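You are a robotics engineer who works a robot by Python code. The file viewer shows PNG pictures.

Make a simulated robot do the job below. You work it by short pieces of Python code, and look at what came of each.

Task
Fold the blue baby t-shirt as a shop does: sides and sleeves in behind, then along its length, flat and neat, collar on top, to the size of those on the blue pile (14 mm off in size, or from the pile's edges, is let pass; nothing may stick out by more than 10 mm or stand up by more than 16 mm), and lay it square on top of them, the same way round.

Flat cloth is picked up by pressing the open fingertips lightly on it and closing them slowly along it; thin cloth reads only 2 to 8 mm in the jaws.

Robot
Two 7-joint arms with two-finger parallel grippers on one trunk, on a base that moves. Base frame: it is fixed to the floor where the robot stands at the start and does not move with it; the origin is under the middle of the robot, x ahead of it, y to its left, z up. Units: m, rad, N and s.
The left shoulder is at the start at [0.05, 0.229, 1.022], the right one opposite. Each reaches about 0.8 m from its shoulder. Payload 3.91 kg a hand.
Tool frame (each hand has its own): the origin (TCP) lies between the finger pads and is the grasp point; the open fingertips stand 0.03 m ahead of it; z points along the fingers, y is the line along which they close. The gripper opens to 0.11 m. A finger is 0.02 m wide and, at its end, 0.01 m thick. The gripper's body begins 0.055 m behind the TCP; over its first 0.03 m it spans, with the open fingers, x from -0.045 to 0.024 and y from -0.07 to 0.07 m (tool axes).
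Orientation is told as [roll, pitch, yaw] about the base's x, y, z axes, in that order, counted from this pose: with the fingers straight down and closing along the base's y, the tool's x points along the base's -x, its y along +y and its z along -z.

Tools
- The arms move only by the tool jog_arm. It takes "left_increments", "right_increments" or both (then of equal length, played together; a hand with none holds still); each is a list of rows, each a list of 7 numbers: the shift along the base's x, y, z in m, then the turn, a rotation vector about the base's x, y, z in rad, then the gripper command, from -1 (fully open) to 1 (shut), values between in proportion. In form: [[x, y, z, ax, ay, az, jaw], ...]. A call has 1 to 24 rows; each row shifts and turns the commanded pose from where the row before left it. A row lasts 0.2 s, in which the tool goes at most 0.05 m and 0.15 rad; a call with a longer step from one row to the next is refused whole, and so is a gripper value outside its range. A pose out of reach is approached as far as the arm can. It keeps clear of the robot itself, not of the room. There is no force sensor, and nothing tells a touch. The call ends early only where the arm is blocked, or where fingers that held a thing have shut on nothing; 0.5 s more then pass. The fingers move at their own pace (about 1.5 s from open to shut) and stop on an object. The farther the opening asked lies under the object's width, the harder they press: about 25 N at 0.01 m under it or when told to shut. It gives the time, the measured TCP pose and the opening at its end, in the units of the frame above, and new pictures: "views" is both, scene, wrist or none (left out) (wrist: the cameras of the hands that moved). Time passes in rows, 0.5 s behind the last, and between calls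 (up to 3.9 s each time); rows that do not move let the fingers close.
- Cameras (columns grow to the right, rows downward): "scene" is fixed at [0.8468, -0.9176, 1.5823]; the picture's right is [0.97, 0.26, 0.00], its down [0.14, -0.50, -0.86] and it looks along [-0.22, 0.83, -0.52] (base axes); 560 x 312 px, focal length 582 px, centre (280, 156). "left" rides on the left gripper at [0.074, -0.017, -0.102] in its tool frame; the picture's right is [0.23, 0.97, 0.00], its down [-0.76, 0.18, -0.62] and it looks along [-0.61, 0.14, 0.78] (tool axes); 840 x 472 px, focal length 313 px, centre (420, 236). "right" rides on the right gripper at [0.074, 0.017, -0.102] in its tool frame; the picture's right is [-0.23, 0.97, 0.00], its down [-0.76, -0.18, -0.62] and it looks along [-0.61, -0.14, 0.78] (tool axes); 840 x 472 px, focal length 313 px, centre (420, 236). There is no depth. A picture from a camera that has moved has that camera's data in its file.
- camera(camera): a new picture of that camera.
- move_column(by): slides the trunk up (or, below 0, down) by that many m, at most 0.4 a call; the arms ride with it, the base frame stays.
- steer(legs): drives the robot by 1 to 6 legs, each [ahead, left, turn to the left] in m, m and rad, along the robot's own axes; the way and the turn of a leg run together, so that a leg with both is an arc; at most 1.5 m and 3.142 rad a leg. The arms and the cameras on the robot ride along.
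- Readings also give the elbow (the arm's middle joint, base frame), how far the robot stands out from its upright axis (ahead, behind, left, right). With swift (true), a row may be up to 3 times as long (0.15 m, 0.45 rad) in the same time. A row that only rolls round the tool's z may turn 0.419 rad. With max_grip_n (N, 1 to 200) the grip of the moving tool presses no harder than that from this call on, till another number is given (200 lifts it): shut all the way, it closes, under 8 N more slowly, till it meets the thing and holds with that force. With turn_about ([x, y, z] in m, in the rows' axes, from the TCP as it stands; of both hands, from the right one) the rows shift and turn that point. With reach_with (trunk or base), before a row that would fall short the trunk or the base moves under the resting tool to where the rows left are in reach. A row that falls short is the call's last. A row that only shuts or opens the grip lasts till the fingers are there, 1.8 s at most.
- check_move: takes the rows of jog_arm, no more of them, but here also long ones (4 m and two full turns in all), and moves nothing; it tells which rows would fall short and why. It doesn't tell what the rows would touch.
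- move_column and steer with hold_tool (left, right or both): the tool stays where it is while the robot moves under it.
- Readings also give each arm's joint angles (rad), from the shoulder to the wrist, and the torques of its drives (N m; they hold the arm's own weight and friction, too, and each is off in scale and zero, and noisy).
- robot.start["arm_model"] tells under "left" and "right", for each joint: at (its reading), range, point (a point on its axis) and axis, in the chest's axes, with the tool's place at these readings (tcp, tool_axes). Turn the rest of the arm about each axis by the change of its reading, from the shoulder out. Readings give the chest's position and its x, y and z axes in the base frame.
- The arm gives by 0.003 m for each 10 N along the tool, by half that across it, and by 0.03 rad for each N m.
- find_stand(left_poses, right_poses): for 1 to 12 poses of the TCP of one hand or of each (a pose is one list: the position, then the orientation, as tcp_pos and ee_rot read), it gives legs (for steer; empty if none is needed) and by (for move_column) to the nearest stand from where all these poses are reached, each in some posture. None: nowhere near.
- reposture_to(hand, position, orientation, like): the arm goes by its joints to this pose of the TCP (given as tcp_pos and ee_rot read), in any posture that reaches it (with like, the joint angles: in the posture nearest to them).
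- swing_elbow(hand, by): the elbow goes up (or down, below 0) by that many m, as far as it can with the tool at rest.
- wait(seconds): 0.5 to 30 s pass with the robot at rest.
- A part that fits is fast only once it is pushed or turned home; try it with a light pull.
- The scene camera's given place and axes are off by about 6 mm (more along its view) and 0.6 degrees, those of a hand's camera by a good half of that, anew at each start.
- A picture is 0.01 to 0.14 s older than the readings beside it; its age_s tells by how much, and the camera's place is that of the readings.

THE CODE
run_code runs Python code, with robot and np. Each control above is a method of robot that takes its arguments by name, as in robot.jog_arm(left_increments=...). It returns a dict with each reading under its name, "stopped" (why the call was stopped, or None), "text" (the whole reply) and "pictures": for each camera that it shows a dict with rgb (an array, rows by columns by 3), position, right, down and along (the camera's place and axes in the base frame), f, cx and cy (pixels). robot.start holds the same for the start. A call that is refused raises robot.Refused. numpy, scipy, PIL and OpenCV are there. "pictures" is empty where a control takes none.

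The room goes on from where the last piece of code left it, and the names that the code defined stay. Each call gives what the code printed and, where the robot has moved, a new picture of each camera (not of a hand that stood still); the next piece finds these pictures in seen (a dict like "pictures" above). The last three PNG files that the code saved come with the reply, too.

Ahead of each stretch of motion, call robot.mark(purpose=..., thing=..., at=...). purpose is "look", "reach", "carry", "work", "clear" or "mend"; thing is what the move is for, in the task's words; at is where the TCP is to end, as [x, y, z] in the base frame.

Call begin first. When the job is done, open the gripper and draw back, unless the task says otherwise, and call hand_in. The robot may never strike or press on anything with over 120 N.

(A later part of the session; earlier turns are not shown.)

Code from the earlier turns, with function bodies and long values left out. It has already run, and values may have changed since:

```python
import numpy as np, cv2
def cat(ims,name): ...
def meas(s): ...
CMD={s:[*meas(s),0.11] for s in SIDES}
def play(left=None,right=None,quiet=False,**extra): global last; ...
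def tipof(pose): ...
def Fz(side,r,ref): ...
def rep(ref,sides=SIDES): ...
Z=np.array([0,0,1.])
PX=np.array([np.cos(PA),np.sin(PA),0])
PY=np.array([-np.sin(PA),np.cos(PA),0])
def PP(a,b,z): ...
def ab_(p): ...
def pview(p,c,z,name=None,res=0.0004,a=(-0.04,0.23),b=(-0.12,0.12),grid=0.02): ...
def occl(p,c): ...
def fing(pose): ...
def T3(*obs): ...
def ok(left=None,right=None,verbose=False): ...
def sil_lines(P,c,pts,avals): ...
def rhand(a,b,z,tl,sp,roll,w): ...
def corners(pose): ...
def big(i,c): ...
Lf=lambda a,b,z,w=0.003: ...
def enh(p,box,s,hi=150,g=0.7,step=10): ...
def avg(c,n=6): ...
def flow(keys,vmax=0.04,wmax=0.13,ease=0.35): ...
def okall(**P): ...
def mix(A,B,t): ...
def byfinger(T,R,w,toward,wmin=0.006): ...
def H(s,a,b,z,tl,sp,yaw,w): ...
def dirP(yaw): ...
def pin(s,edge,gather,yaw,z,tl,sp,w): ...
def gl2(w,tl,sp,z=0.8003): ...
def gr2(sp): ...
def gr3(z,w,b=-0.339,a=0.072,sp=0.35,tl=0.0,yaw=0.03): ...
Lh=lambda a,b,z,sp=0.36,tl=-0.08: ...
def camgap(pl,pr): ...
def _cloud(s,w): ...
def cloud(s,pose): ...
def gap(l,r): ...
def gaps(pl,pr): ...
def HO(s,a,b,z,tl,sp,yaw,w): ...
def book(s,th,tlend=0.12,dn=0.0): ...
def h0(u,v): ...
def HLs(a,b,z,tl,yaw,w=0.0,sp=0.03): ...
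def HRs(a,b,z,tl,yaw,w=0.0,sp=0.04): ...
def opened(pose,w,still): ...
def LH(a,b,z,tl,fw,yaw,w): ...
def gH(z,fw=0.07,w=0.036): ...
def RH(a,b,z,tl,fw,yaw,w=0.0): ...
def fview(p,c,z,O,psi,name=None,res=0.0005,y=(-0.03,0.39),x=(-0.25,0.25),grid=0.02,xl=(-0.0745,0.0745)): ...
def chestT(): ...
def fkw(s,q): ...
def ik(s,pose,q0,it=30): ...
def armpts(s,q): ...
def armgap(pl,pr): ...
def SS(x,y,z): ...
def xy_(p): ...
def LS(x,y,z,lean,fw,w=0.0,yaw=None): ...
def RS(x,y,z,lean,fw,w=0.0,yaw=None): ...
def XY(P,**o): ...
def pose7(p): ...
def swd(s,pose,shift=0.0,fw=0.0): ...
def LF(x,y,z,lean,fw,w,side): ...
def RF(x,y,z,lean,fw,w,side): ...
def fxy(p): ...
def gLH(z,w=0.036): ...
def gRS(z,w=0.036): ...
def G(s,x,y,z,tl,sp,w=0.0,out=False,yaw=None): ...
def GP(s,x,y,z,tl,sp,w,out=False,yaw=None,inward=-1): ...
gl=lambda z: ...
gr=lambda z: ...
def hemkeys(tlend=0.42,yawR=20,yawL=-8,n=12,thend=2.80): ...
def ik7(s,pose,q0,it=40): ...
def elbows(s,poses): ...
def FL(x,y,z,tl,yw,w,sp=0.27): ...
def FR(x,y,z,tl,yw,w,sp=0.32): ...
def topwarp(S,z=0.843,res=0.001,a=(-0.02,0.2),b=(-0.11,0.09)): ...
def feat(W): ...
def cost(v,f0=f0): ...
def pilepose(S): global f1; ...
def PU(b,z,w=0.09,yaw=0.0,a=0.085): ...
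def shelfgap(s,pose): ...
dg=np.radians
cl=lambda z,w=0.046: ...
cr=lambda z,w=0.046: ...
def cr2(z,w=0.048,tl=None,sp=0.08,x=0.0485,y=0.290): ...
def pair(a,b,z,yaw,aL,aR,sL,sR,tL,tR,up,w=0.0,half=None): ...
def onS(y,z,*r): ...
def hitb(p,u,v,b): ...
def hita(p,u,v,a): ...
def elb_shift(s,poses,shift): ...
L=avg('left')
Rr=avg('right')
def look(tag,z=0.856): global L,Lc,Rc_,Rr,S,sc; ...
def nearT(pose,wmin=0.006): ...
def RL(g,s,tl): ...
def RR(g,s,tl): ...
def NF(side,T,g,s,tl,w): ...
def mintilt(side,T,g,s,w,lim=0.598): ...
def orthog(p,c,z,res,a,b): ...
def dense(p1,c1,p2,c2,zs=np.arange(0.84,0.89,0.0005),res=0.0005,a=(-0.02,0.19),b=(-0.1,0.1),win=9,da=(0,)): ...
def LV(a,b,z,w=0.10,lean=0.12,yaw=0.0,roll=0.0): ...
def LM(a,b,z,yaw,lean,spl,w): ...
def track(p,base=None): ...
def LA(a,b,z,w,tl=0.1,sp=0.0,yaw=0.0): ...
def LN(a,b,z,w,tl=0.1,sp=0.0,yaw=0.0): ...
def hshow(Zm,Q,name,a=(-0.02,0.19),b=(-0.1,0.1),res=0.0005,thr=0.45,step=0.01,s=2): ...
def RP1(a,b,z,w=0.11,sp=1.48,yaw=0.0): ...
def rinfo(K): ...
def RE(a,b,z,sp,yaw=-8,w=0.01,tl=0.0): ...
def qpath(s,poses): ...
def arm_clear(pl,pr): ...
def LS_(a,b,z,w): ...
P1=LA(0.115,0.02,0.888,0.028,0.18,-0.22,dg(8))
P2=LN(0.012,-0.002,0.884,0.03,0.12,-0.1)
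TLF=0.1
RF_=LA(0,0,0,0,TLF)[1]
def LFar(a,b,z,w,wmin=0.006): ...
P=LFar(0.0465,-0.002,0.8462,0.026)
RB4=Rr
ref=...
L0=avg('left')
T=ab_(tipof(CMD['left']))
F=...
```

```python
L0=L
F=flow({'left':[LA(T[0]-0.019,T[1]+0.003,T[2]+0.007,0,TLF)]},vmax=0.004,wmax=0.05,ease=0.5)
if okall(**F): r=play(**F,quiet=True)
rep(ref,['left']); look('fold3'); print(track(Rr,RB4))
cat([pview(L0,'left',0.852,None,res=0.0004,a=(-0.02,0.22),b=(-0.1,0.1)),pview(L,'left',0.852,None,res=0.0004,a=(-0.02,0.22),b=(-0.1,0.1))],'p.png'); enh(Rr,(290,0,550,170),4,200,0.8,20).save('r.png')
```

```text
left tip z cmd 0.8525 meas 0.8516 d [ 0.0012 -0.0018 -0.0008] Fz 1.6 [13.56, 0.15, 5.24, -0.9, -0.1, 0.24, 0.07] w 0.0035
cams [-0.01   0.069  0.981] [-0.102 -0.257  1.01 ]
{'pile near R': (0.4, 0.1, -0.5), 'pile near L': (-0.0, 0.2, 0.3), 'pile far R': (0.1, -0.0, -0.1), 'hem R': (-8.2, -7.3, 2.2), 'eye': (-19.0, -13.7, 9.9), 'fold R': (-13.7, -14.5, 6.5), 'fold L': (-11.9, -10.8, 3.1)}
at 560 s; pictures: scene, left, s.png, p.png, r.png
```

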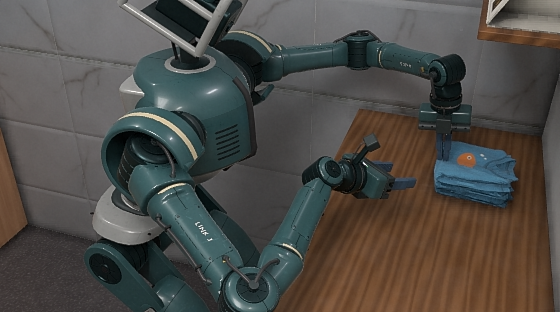

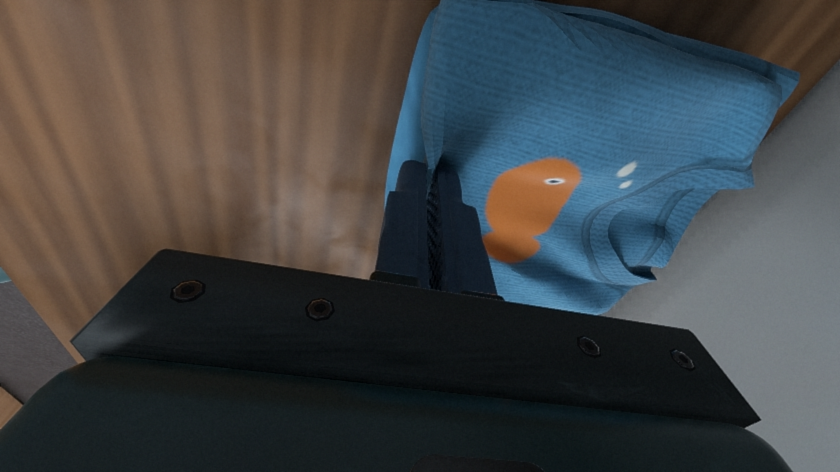

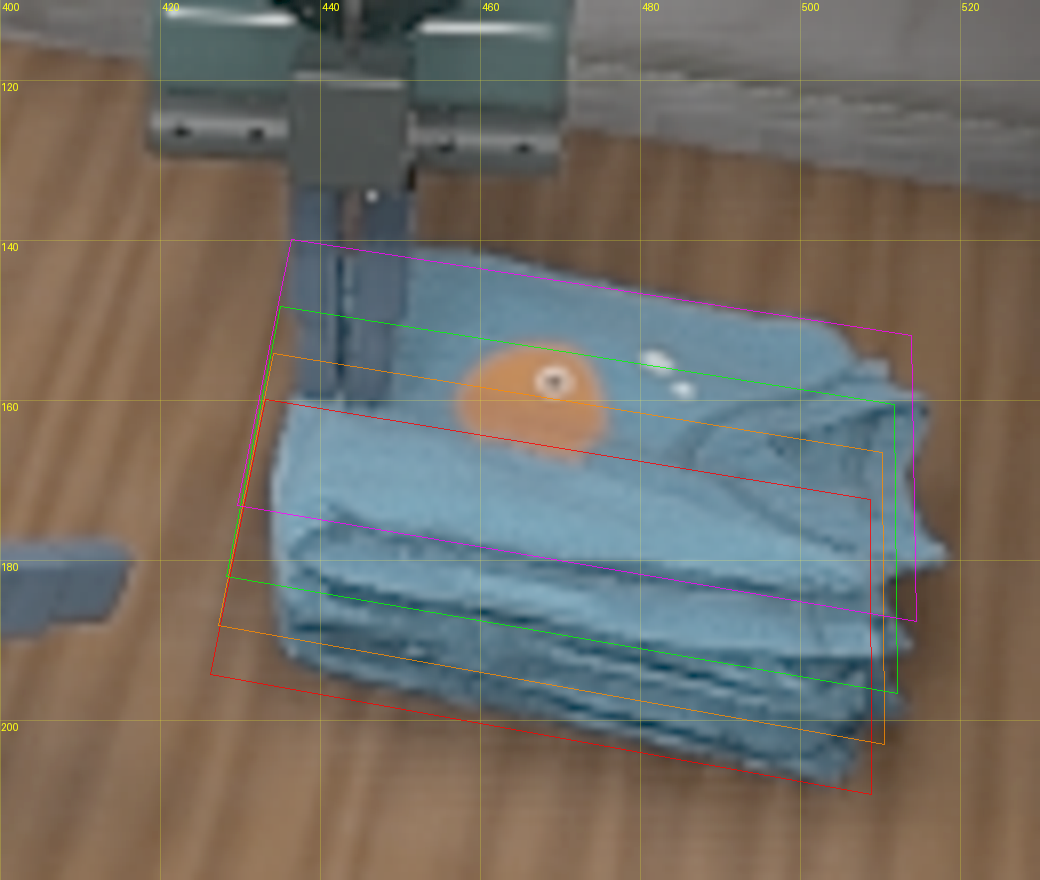

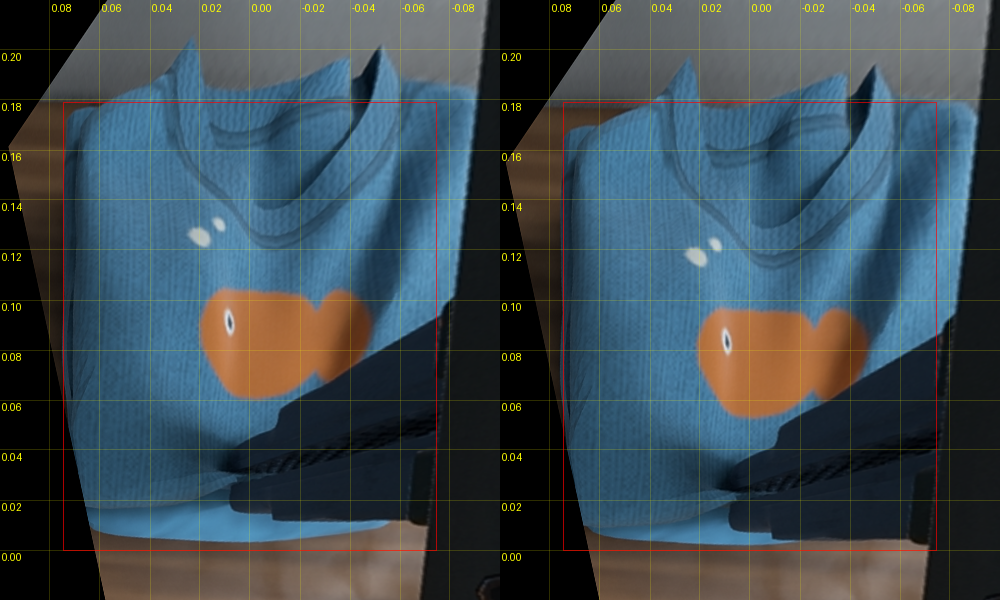

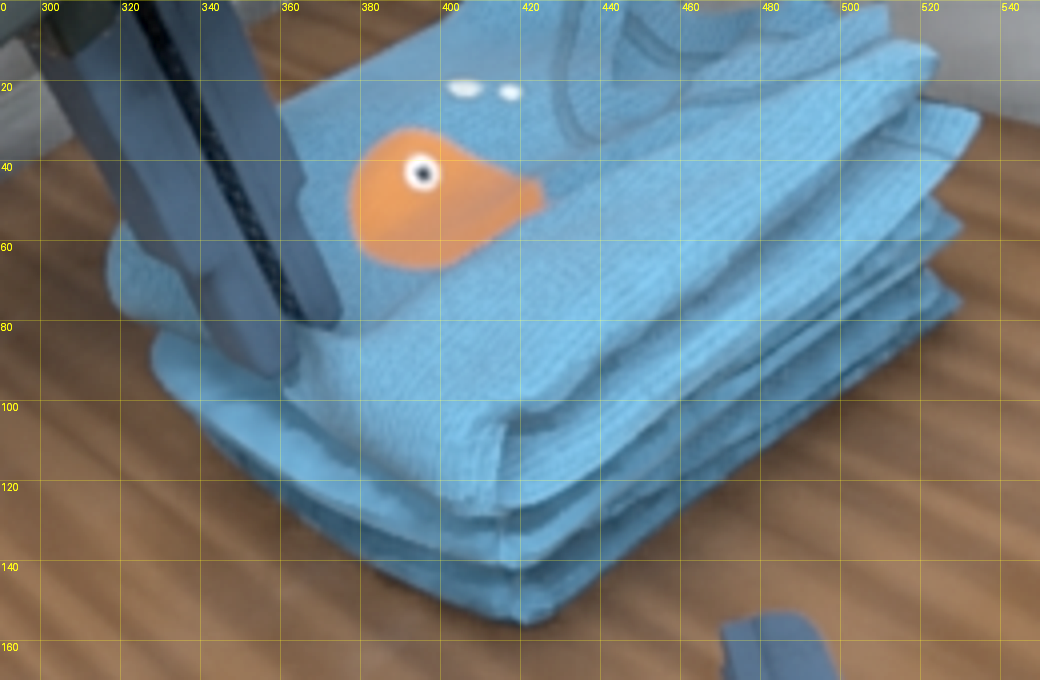

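```python
L0=L
F=flow({'left':[LA(T[0]-0.026,T[1]+0.0035,T[2]+0.007,0,TLF)]},vmax=0.004,wmax=0.05,ease=0.5)
if okall(**F): r=play(**F,quiet=True)
print(track(avg('right'),RB4)); L0=avg('left')
F=flow({'left':[LA(T[0]-0.017,T[1]+0.003,T[2]+0.006,0,TLF)]},vmax=0.004,wmax=0.05,ease=0.5)
if okall(**F): r=play(**F,quiet=True)
rep(ref,['left']); look('fold4'); print(track(Rr,RB4))
cat([pview(L0,'left',0.852,None,res=0.0004,a=(-0.02,0.22),b=(-0.1,0.1)),pview(L,'left',0.852,None,res=0.0004,a=(-0.02,0.22),b=(-0.1,0.1))],'p.png'); enh(Rr,(290,0,550,170),4,200,0.8,20).save('r.png')
```

```text
{'pile near R': (0.4, 0.1, -0.5), 'pile near L': (-1.0, 0.6, 2.3), 'pile far R': (0.1, -0.0, -0.1), 'hem R': (-18.6, -14.4, 7.7), 'eye': (-15.0, -9.4, 9.9), 'fold R': (10.5, 15.5, 0.5), 'fold L': (-18.6, -14.5, 8.4)}
left tip z cmd 0.8515 meas 0.8507 d [ 0.0013 -0.0021 -0.0007] Fz 1.0 [13.86, -0.12, 5.38, -0.81, -0.2, 0.06, 0.07] w 0.0035
cams [-0.008  0.068  0.98 ] [-0.102 -0.257  1.01 ]
{'pile near R': (0.5, 0.2, -0.5), 'pile near L': (-0.1, 0.7, 1.2), 'pile far R': (0.2, 0.1, -0.1), 'hem R': (-16.8, -12.5, 7.5), 'eye': (-19.7, -14.5, 9.9), 'fold R': (11.8, 16.5, -0.5), 'fold L': (-15.9, -14.5, 4.1)}
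at 563 s; pictures: scene, s.png, p.png, r.png
```

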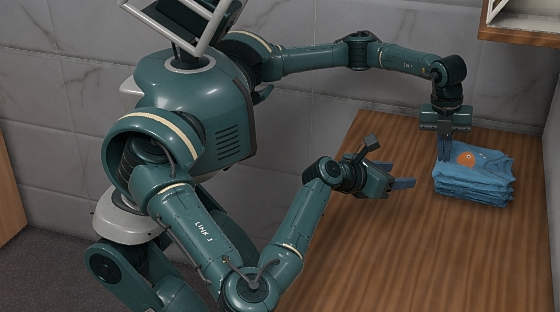

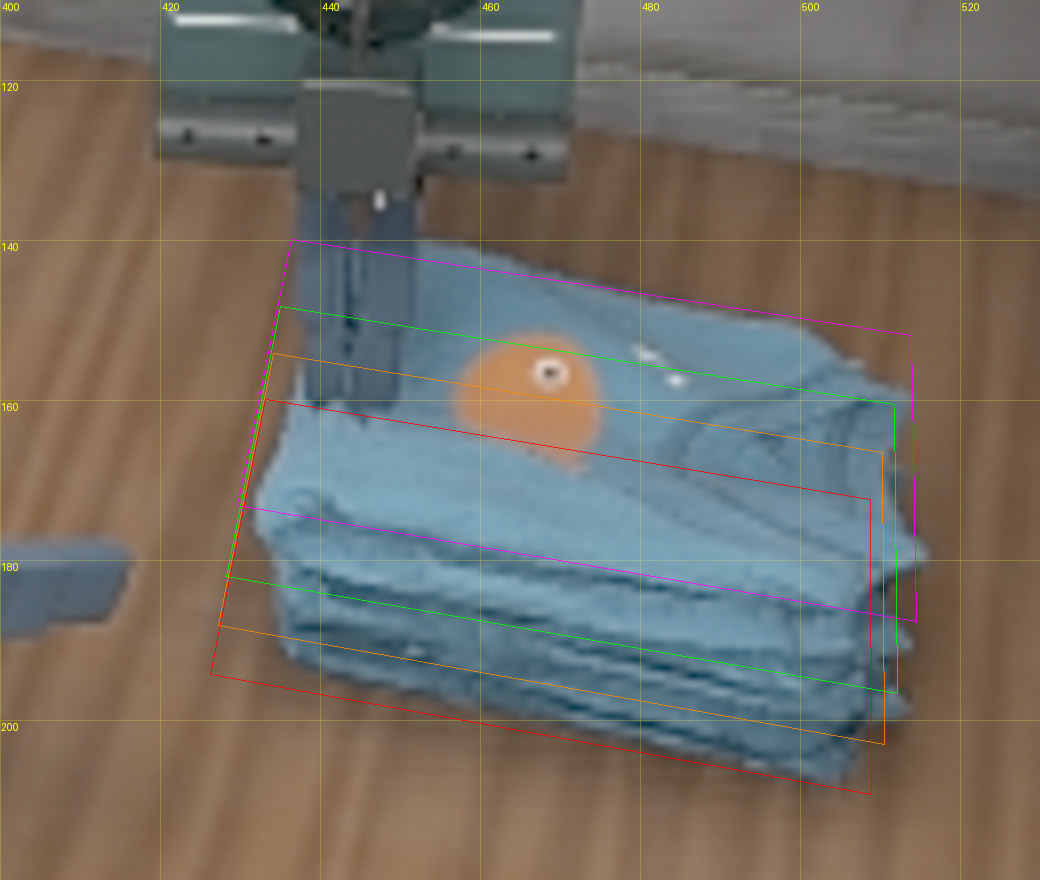

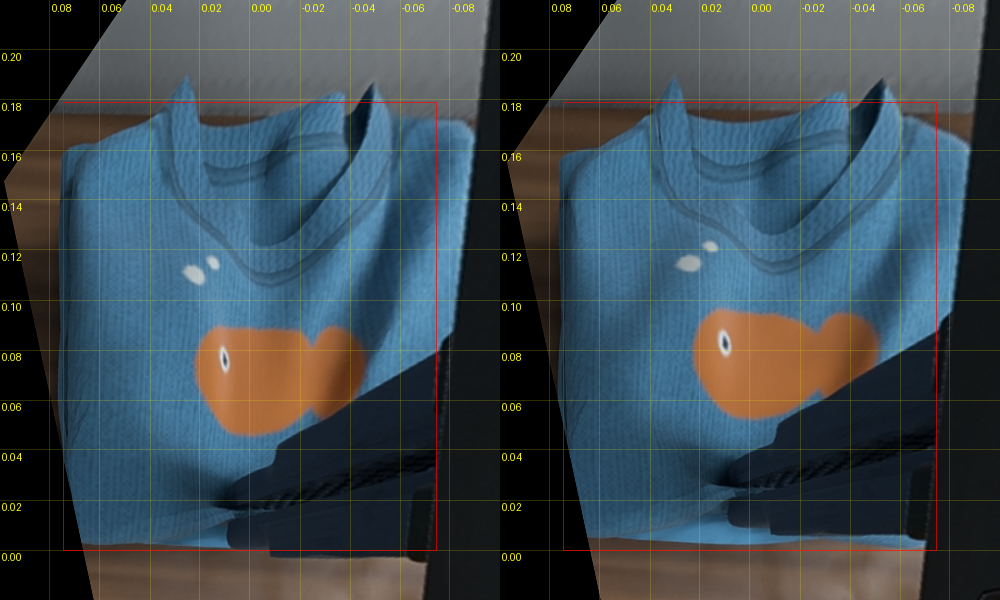

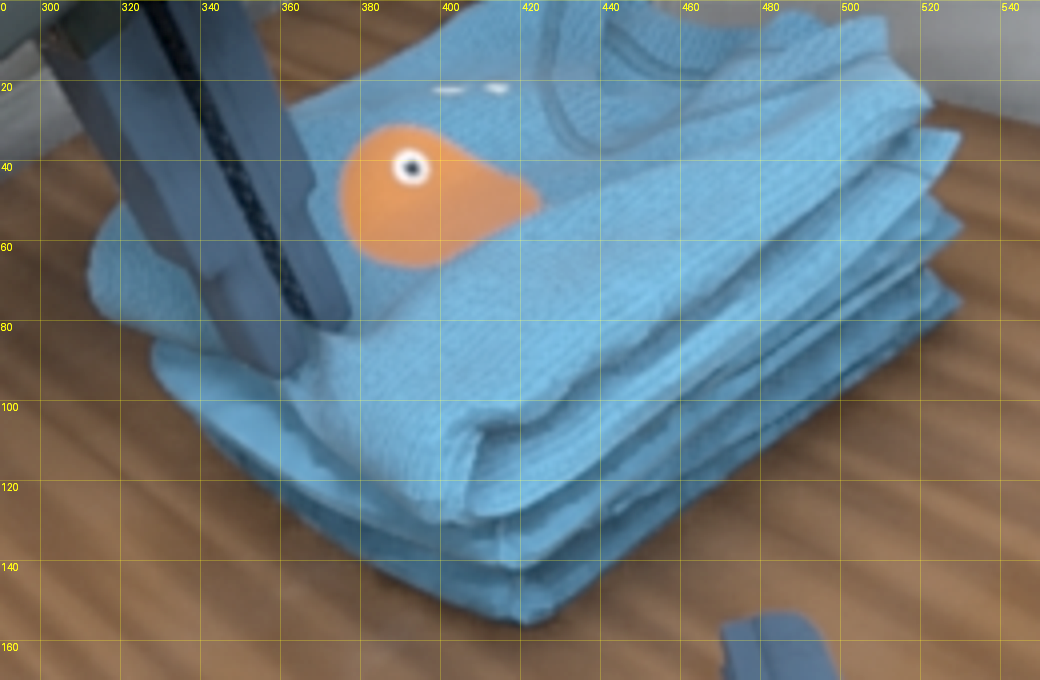

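```python
p,R_,_=CMD['left']; Tf=tipof(CMD['left'])+R_[:,1]*np.sign(R_[:,1]@PX)*(0.0035/2+0.005)
print(ab_(Tf).round(4))
op=[byfinger(Tf,R_,0.012,PX)]*2+[byfinger(Tf,R_,0.021,PX),byfinger(Tf+Z*0.003,R_,0.030,PX),byfinger(Tf+Z*0.011,R_,0.036,PX)]
Pe=byfinger(Tf+Z*0.032+PY*0.008,LA(0,0,0,0,0.1,-0.18)[1],0.036,PX)
op+=[mix(op[-1],Pe,t) for t in (0.45,0.8,1.0)]
F={'left':op}
robot.mark(purpose='clear',thing='folded blue baby t-shirt on the blue pile',at=[float(x) for x in Pe[0]])
print(min(shelfgap('left',p) for p in op),elbows('left',op)[-1],min(gap(p,CMD['right']) for p in op))
if okall(**F):
    r=play(**F); look('rel_fold',0.856); print(track(Rr,RB4))
    pview(L,'left',0.856,'p.png',res=0.0003,a=(-0.03,0.21),b=(-0.11,0.11)); enh(Rr,(290,0,550,170),4,200,0.8,20).save('r.png')
```

```text
[0.0288 0.001  0.8521]
0.031012171268444744 [-0.218  0.184  1.038  2.416  1.577] 0.09189534461353062
t 565.0 stopped None base [0.3658, 0.0837, -0.064] chest [0.363, 0.0857, 1.0202] out [0.57, 0.3, 0.48, 0.45]
left [0.8966, 0.2873, 0.9108] [0.098, 0.187, -1.618] w 0.0357 elb [0.6862, 0.48, 1.0431]
   q [1.653, 0.7, -1.449, 1.571, -1.705, 1.824, 2.412] tau [13.86, -0.63, 5.3, -1.39, -0.18, 0.39, 0.07]
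right [0.8135, 0.1033, 0.9088] [0.025, 1.251, -2.299] w 0.0598 elb [0.636, -0.32, 0.9188]
   q [1.164, 0.6, -1.335, 2.178, -2.745, 0.803, 0.934] tau [8.42, -0.66, 9.21, 3.0, -0.28, -0.38, 0.03]
left meas-cmd [ 0.0005 -0.0017 -0.0004] [ 0.008  0.003 -0.007]
cams [-0.026  0.052  1.021] [-0.102 -0.257  1.01 ]
{'pile near R': (0.2, -0.1, -0.5), 'pile near L': (-0.4, 1.4, 2.6), 'pile far R': (-0.0, -0.1, -0.1), 'hem R': (-17.0, -12.8, 7.4), 'eye': (-19.7, -14.5, 9.8), 'fold R': (11.2, 16.5, 0.5), 'fold L': (-11.6, -12.8, -0.3)}
at 565 s; pictures: scene, left, s.png, p.png, r.png
```

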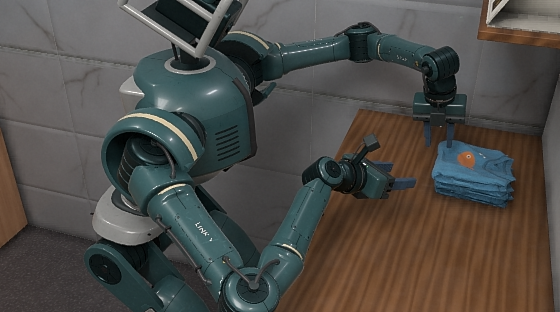

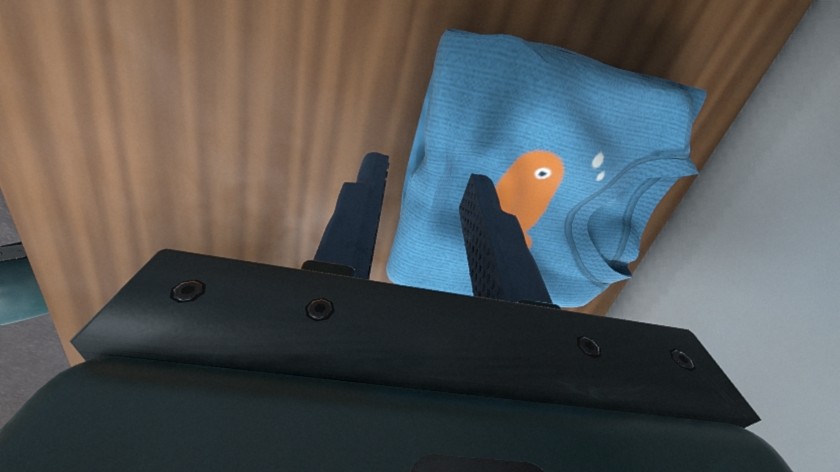

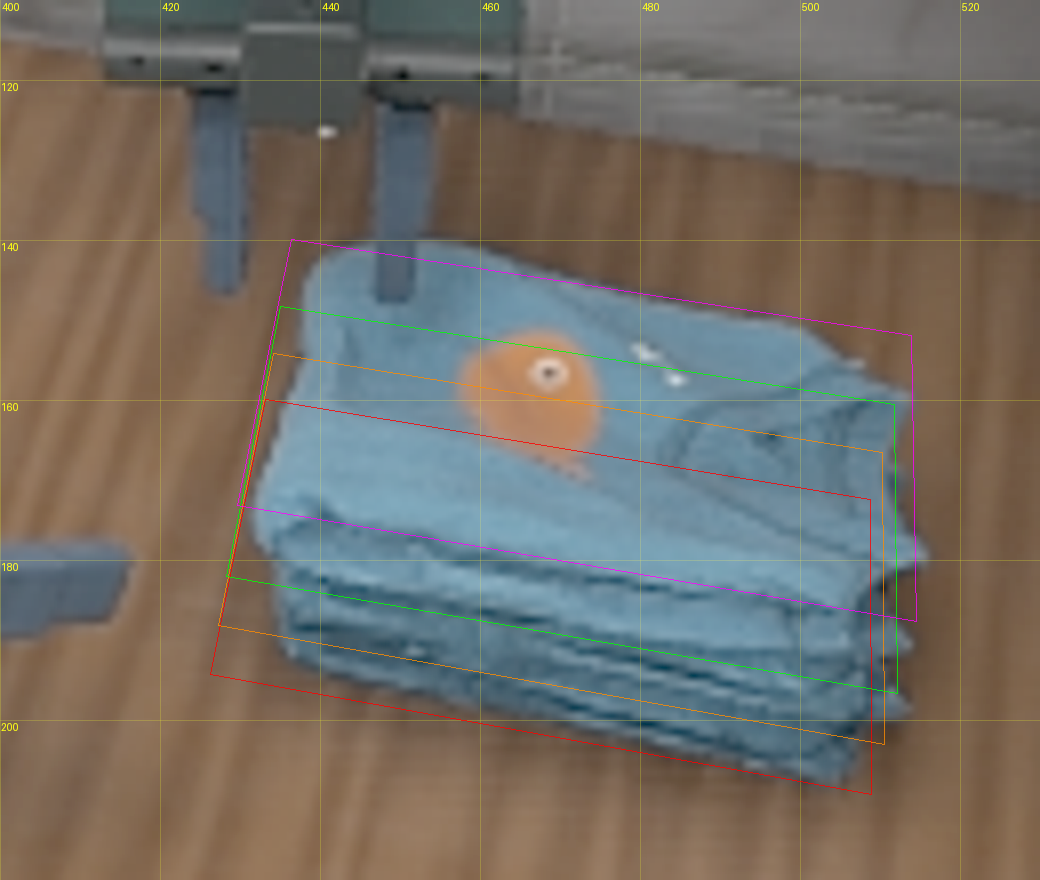

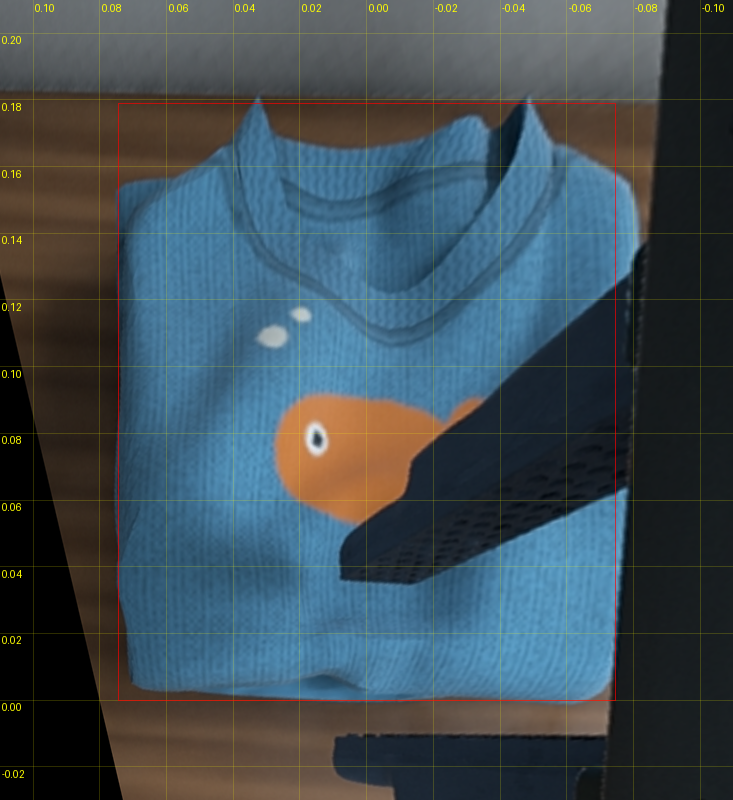

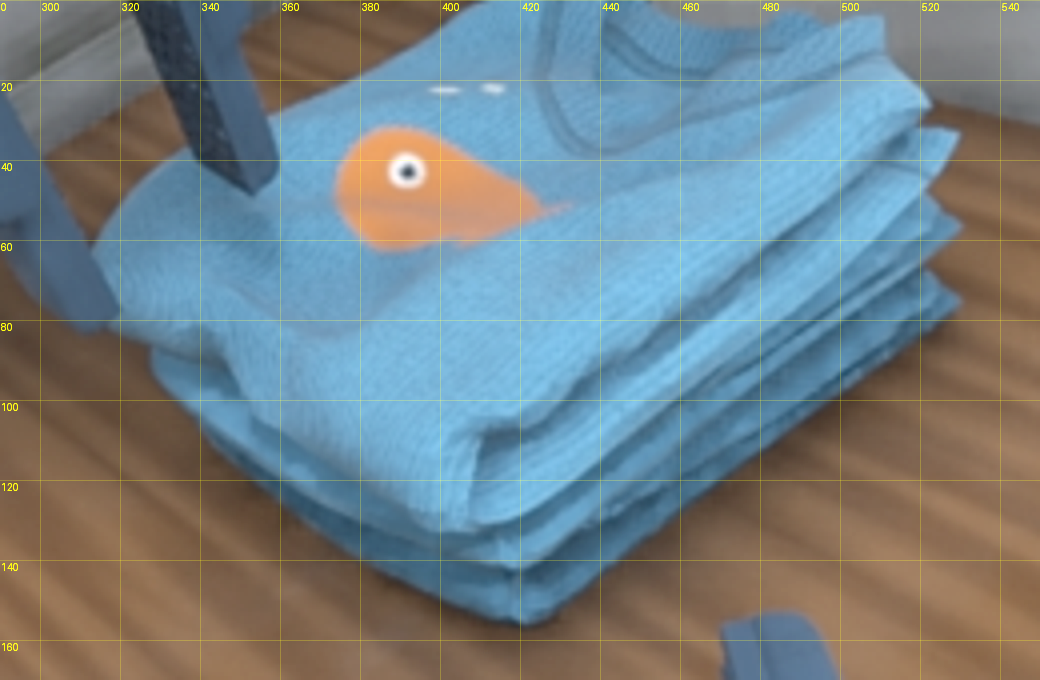

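```python
La=L
P=LA(0.013,0.011,0.882,0.006,0.03,-0.12)
F=flow({'left':[P]},vmax=0.008,wmax=0.05,ease=0.6)
robot.mark(purpose='work',thing='fold of the blue baby t-shirt, patted flat',at=[float(x) for x in LA(0.013,0.011,0.846,0.006,0.0)[0]])
print(min(shelfgap('left',p) for p in F['left']))
if okall(**F):
    r=play(**F,quiet=True); look('hover_dent',0.858)
    Z1,Q1=dense(La,'left',L,'left',a=(-0.01,0.2),da=(-0.0005,0,0.0005),win=6);hshow(Z1,Q1,'h1.png',a=(-0.01,0.2))
    pview(L,'left',0.858,'p.png',res=0.0003,a=(-0.03,0.21),b=(-0.11,0.11))
```

```text
0.026521774765396966
cams [-0.01   0.063  1.02 ] [-0.102 -0.257  1.01 ]
at 566 s; pictures: scene, left, s.png, h1.png, p.png
```

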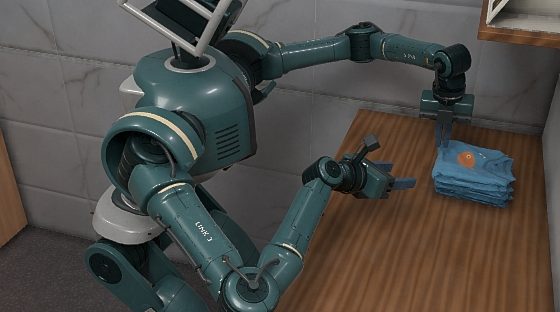

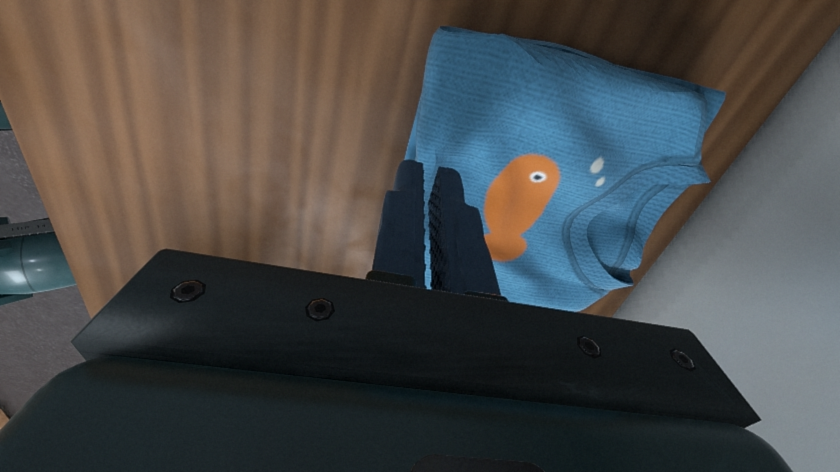

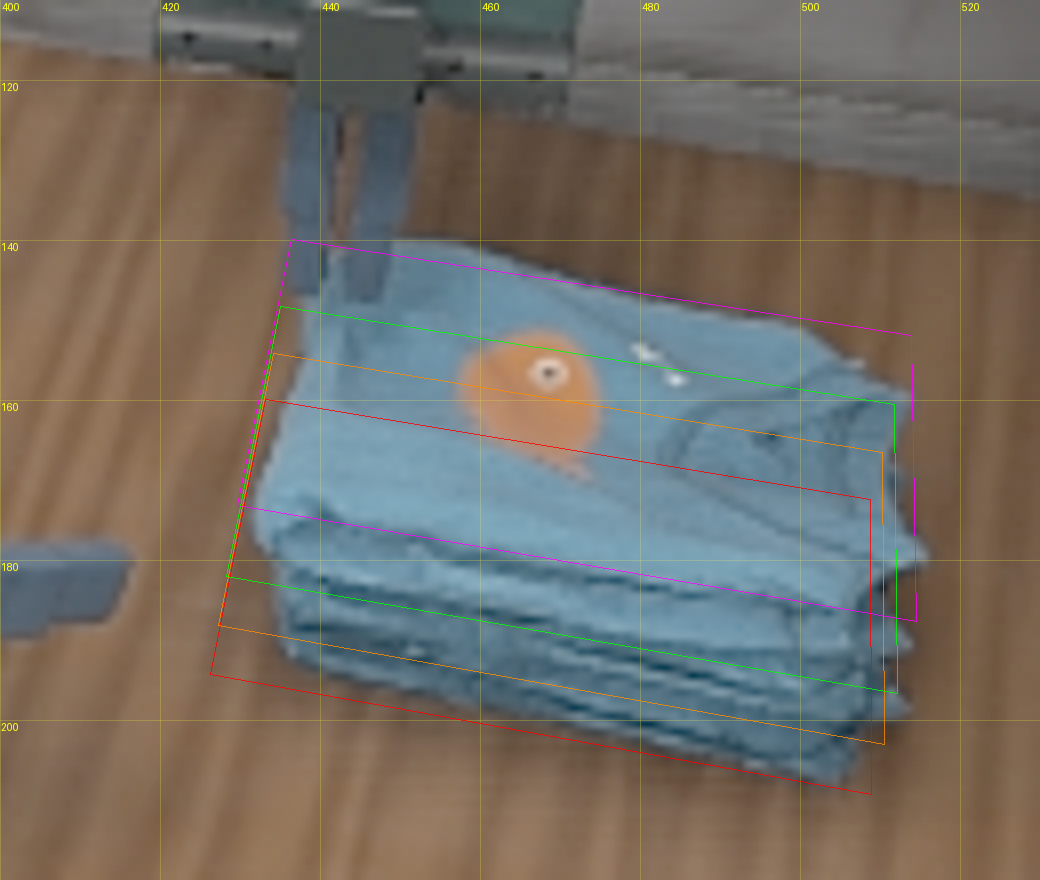

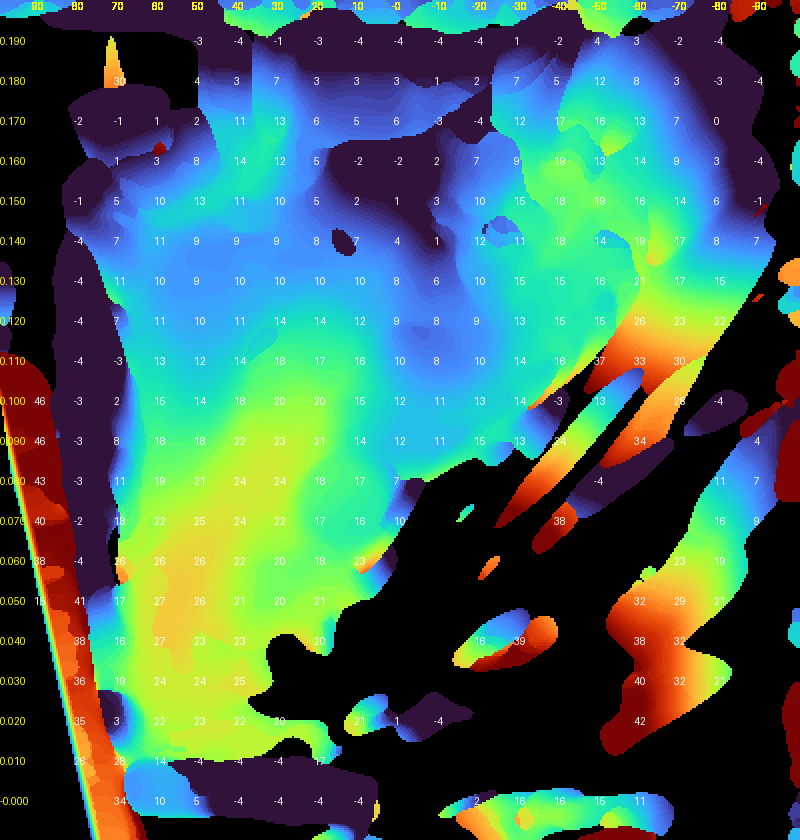

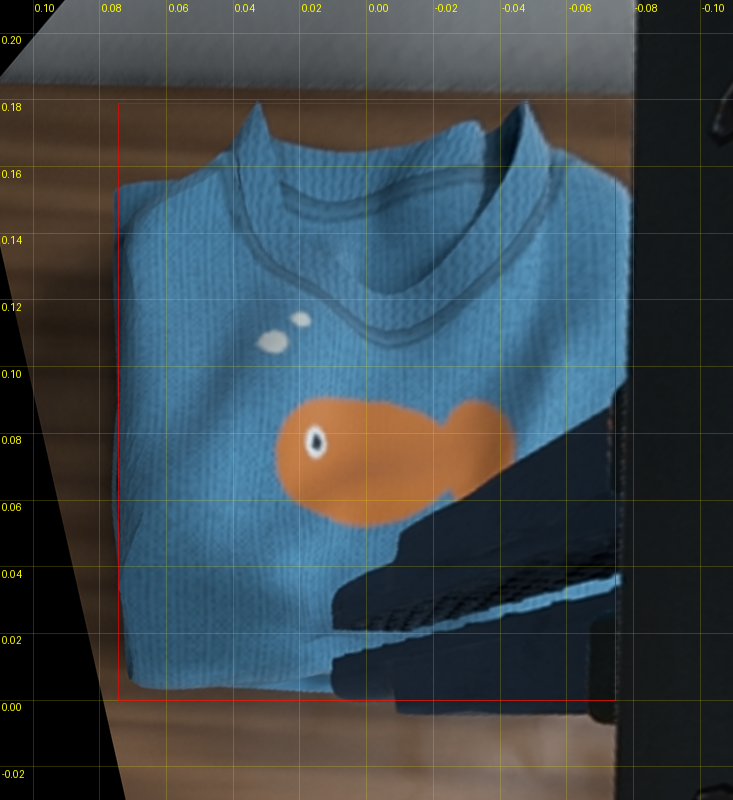

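```python
def pat(a,b,w,zs,first,fmax=3.5,tl=0.0,hold=2):
    F=flow({'left':[LA(a,b,first,w,tl)]},vmax=0.01,wmax=0.06,ease=0.7)
    if not okall(**F): return False
    play(**F,quiet=True); rf=last
    for z in zs:
        play(left=[LA(a,b,z,w,tl)],quiet=True); rep(rf,['left'])
        if Fz('left',last,rf)>fmax or (meas('left')[0]-CMD['left'][0])[2]>0.001: break
    return True
RB5=Rr; TR={'pile near R':((419,149),0.81),'pile far R':((525,77),0.81),'hem R':((524,37),0.853),'eye':((392,43),0.866),'fold R':((405,118),0.856)}
pat(0.013,0.011,0.006,(0.8455,0.844),0.849)
KL=[LA(0.013,0.011,0.868,0.008,0.0),LA(0.03,0.036,0.881,0.018,0.0,-0.05),LA(0.047,0.059,0.880,0.022,0.0,-0.03)]
F=flow({'left':KL},vmax=0.016,wmax=0.06,ease=0.6)
print(elbows('left',F['left'])[-1],min(shelfgap('left',p) for p in F['left']),max(np.array([ab_(x) for x in cloud('left',p)[::5]])[:,1].max() for p in F['left']))
robot.mark(purpose='work',thing='left side fold of the blue baby t-shirt, patted flat',at=[float(x) for x in LA(0.047,0.061,0.85,0.022,0.0)[0]])
if okall(**F) and elbows('left',F['left'])[:,1].max()<0.235 and min(shelfgap('left',p) for p in F['left'])>0.015:
    r=play(**F); look('hover_lridge',0.858); print(track(Rr,RB5)); enh(Rr,(290,0,550,170),4,200,0.8,20).save('r.png')
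```

```text
left tip z cmd 0.8455 meas 0.8460 d [ 0.0003 -0.0016  0.0005] Fz 1.6 [13.09, -0.06, 4.8, -0.62, -0.08, 0.26, 0.14] w 0.0053
left tip z cmd 0.8440 meas 0.8448 d [ 0.0005 -0.0018  0.0008] Fz 2.3 [12.95, 0.17, 4.46, -0.53, -0.07, 0.27, 0.13] w 0.0053
[-0.218  0.183  1.041  2.092  1.223] 0.029001398519604038 0.15301291912577164
t 570.4 stopped None base [0.3658, 0.0837, -0.064] chest [0.3631, 0.0856, 1.0224] out [0.62, 0.3, 0.48, 0.45]
left [0.9435, 0.3393, 0.9095] [-0.004, 0.038, -1.635] w 0.0217 elb [0.6879, 0.4791, 1.041]
   q [1.634, 0.695, -1.419, 1.22, -1.625, 1.789, 2.087] tau [14.99, -0.15, 4.76, -0.54, -0.17, 0.21, 0.17]
right [0.8134, 0.1033, 0.9088] [0.023, 1.251, -2.299] w 0.0598 elb [0.6349, -0.32, 0.92]
   q [1.157, 0.6, -1.337, 2.176, -2.752, 0.799, 0.934] tau [8.19, -0.21, 8.93, 2.57, -0.35, -0.36, 0.01]
left meas-cmd [ 0.0002 -0.0015 -0.0005] [ 0.008  0.004 -0.006]
cams [0.029 0.123 1.013] [-0.102 -0.257  1.01 ]
{'pile near R': (0.2, 0.4, 0.1), 'pile far R': (0.1, 0.2, 0.1), 'hem R': (0.1, 0.2, 0.1), 'eye': (0.1, 0.4, 0.4), 'fold R': (0.4, 0.5, -0.1)}
at 570 s; pictures: scene, left, s.png, p.png, r.png
```

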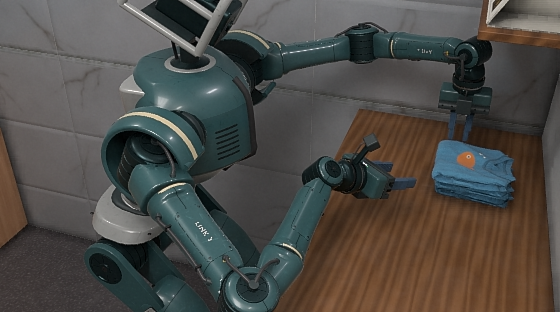

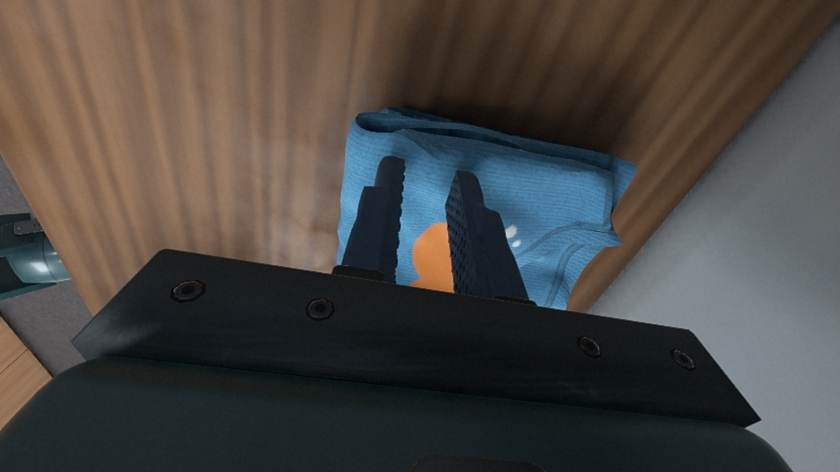

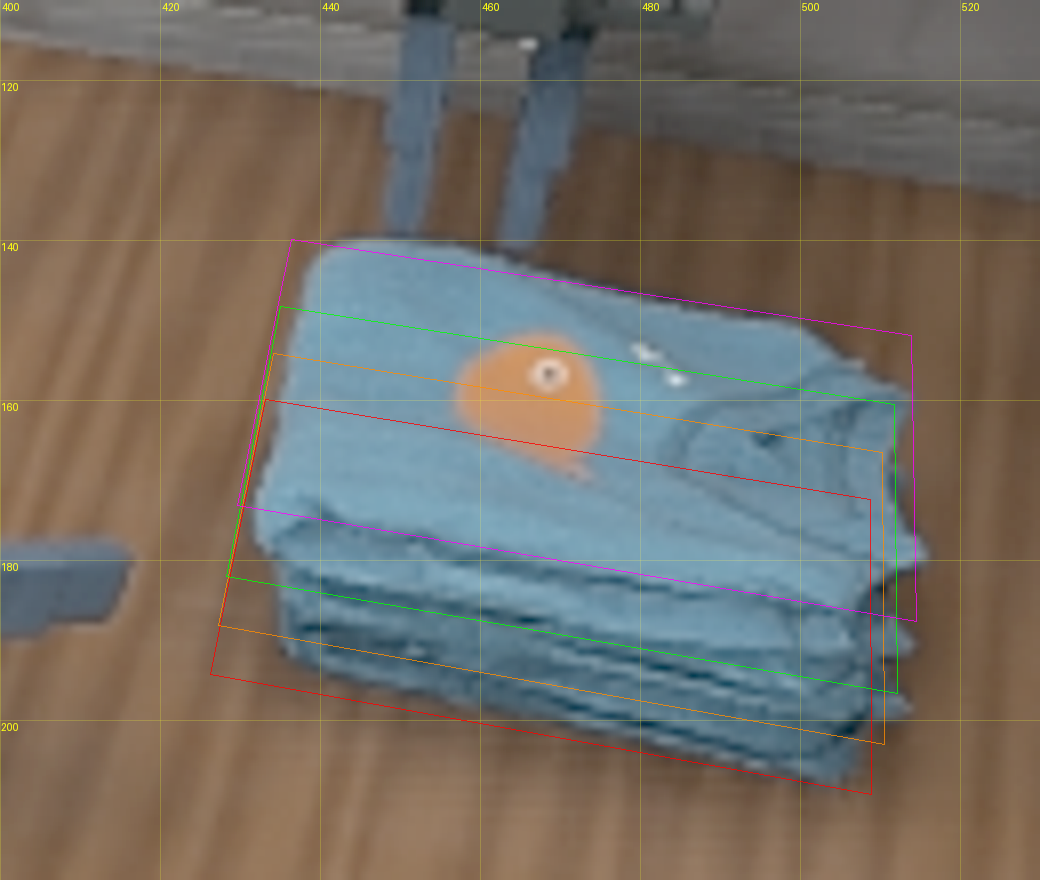

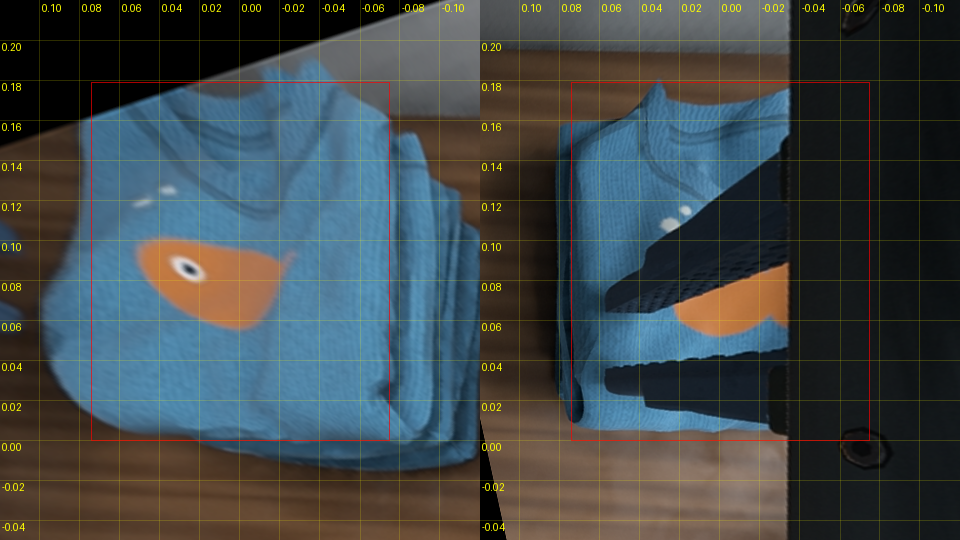

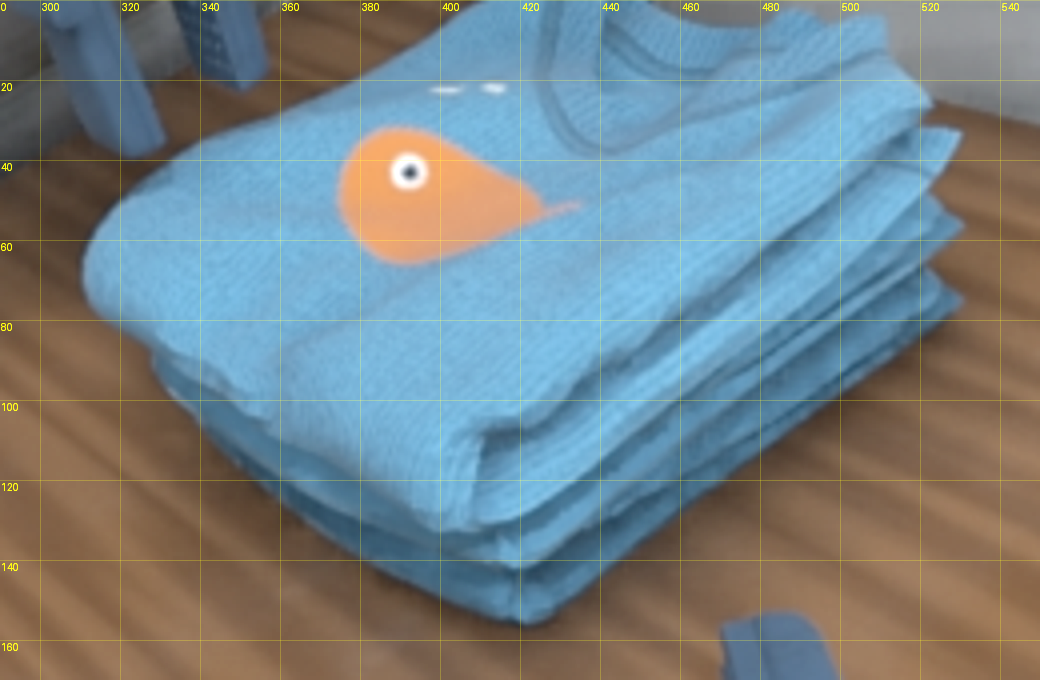

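```python
F=flow({'left':[LA(0.035,0.061,0.877,0.030,0.0),LA(0.0325,0.062,0.868,0.032,0.0)]},vmax=0.01,wmax=0.06,ease=0.3)
if okall(**F): play(**F,quiet=True)
pat(0.0325,0.062,0.032,(0.849,0.847,0.8455),0.853,fmax=4.0)
Lp=avg('left')
KL=[LA(0.0325,0.062,0.872,0.032,0.0),LA(0.031,0.03,0.884,0.032,0.0,-0.04)]
F=flow({'left':KL},vmax=0.016,wmax=0.06,ease=0.6)
robot.mark(purpose='work',thing='right side fold of the blue baby t-shirt, patted flat',at=[float(x) for x in LA(0.031,-0.063,0.85,0.032,0.0)[0]])
if okall(**F) and min(shelfgap('left',p) for p in F['left'])>0.015:
    r=play(**F); look('after_lpat',0.858); print(track(Rr,RB5)); enh(Rr,(290,0,550,170),4,200,0.8,20).save('r.png')
```

```text
left tip z cmd 0.8490 meas 0.8488 d [ 0.0002 -0.0015 -0.0002] Fz 0.4 [13.62, 0.37, 4.57, -0.41, -0.08, 0.28, 0.13] w 0.0308
left tip z cmd 0.8470 meas 0.8475 d [ 0.0001 -0.0017  0.0005] Fz 2.0 [12.56, 0.09, 4.3, -0.62, -0.09, 0.28, 0.13] w 0.0308
left tip z cmd 0.8455 meas 0.8470 d [ 0.0002 -0.0017  0.0015] Fz 2.1 [12.64, 0.17, 4.16, -0.59, -0.05, 0.31, 0.12] w 0.0308
t 575.0 stopped None base [0.3658, 0.0837, -0.064] chest [0.3631, 0.0858, 1.0224] out [0.6, 0.3, 0.48, 0.45]
left [0.9257, 0.3117, 0.9136] [0.002, 0.045, -1.633] w 0.0308 elb [0.688, 0.4781, 1.0408]
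   q [1.63, 0.689, -1.403, 1.33, -1.613, 1.808, 2.204] tau [14.25, -0.52, 5.17, -0.55, -0.01, 0.26, 0.15]
right [0.8134, 0.1034, 0.9086] [0.025, 1.251, -2.299] w 0.0598 elb [0.6349, -0.32, 0.92]
   q [1.157, 0.6, -1.337, 2.176, -2.752, 0.799, 0.934] tau [7.93, -0.46, 9.16, 3.02, -0.32, -0.4, 0.03]
left meas-cmd [ 0.0001 -0.0008 -0.0004] [ 0.005 -0.002 -0.005]
cams [0.012 0.093 1.018] [-0.102 -0.257  1.01 ]
{'pile near R': (0.4, 0.7, 0.2), 'pile far R': (0.2, 0.4, 0.2), 'hem R': (0.3, 0.3, -0.0), 'eye': (-0.7, -1.4, -0.9), 'fold R': (0.5, 0.8, 0.1)}
at 575 s; pictures: scene, left, s.png, p.png, r.png
```

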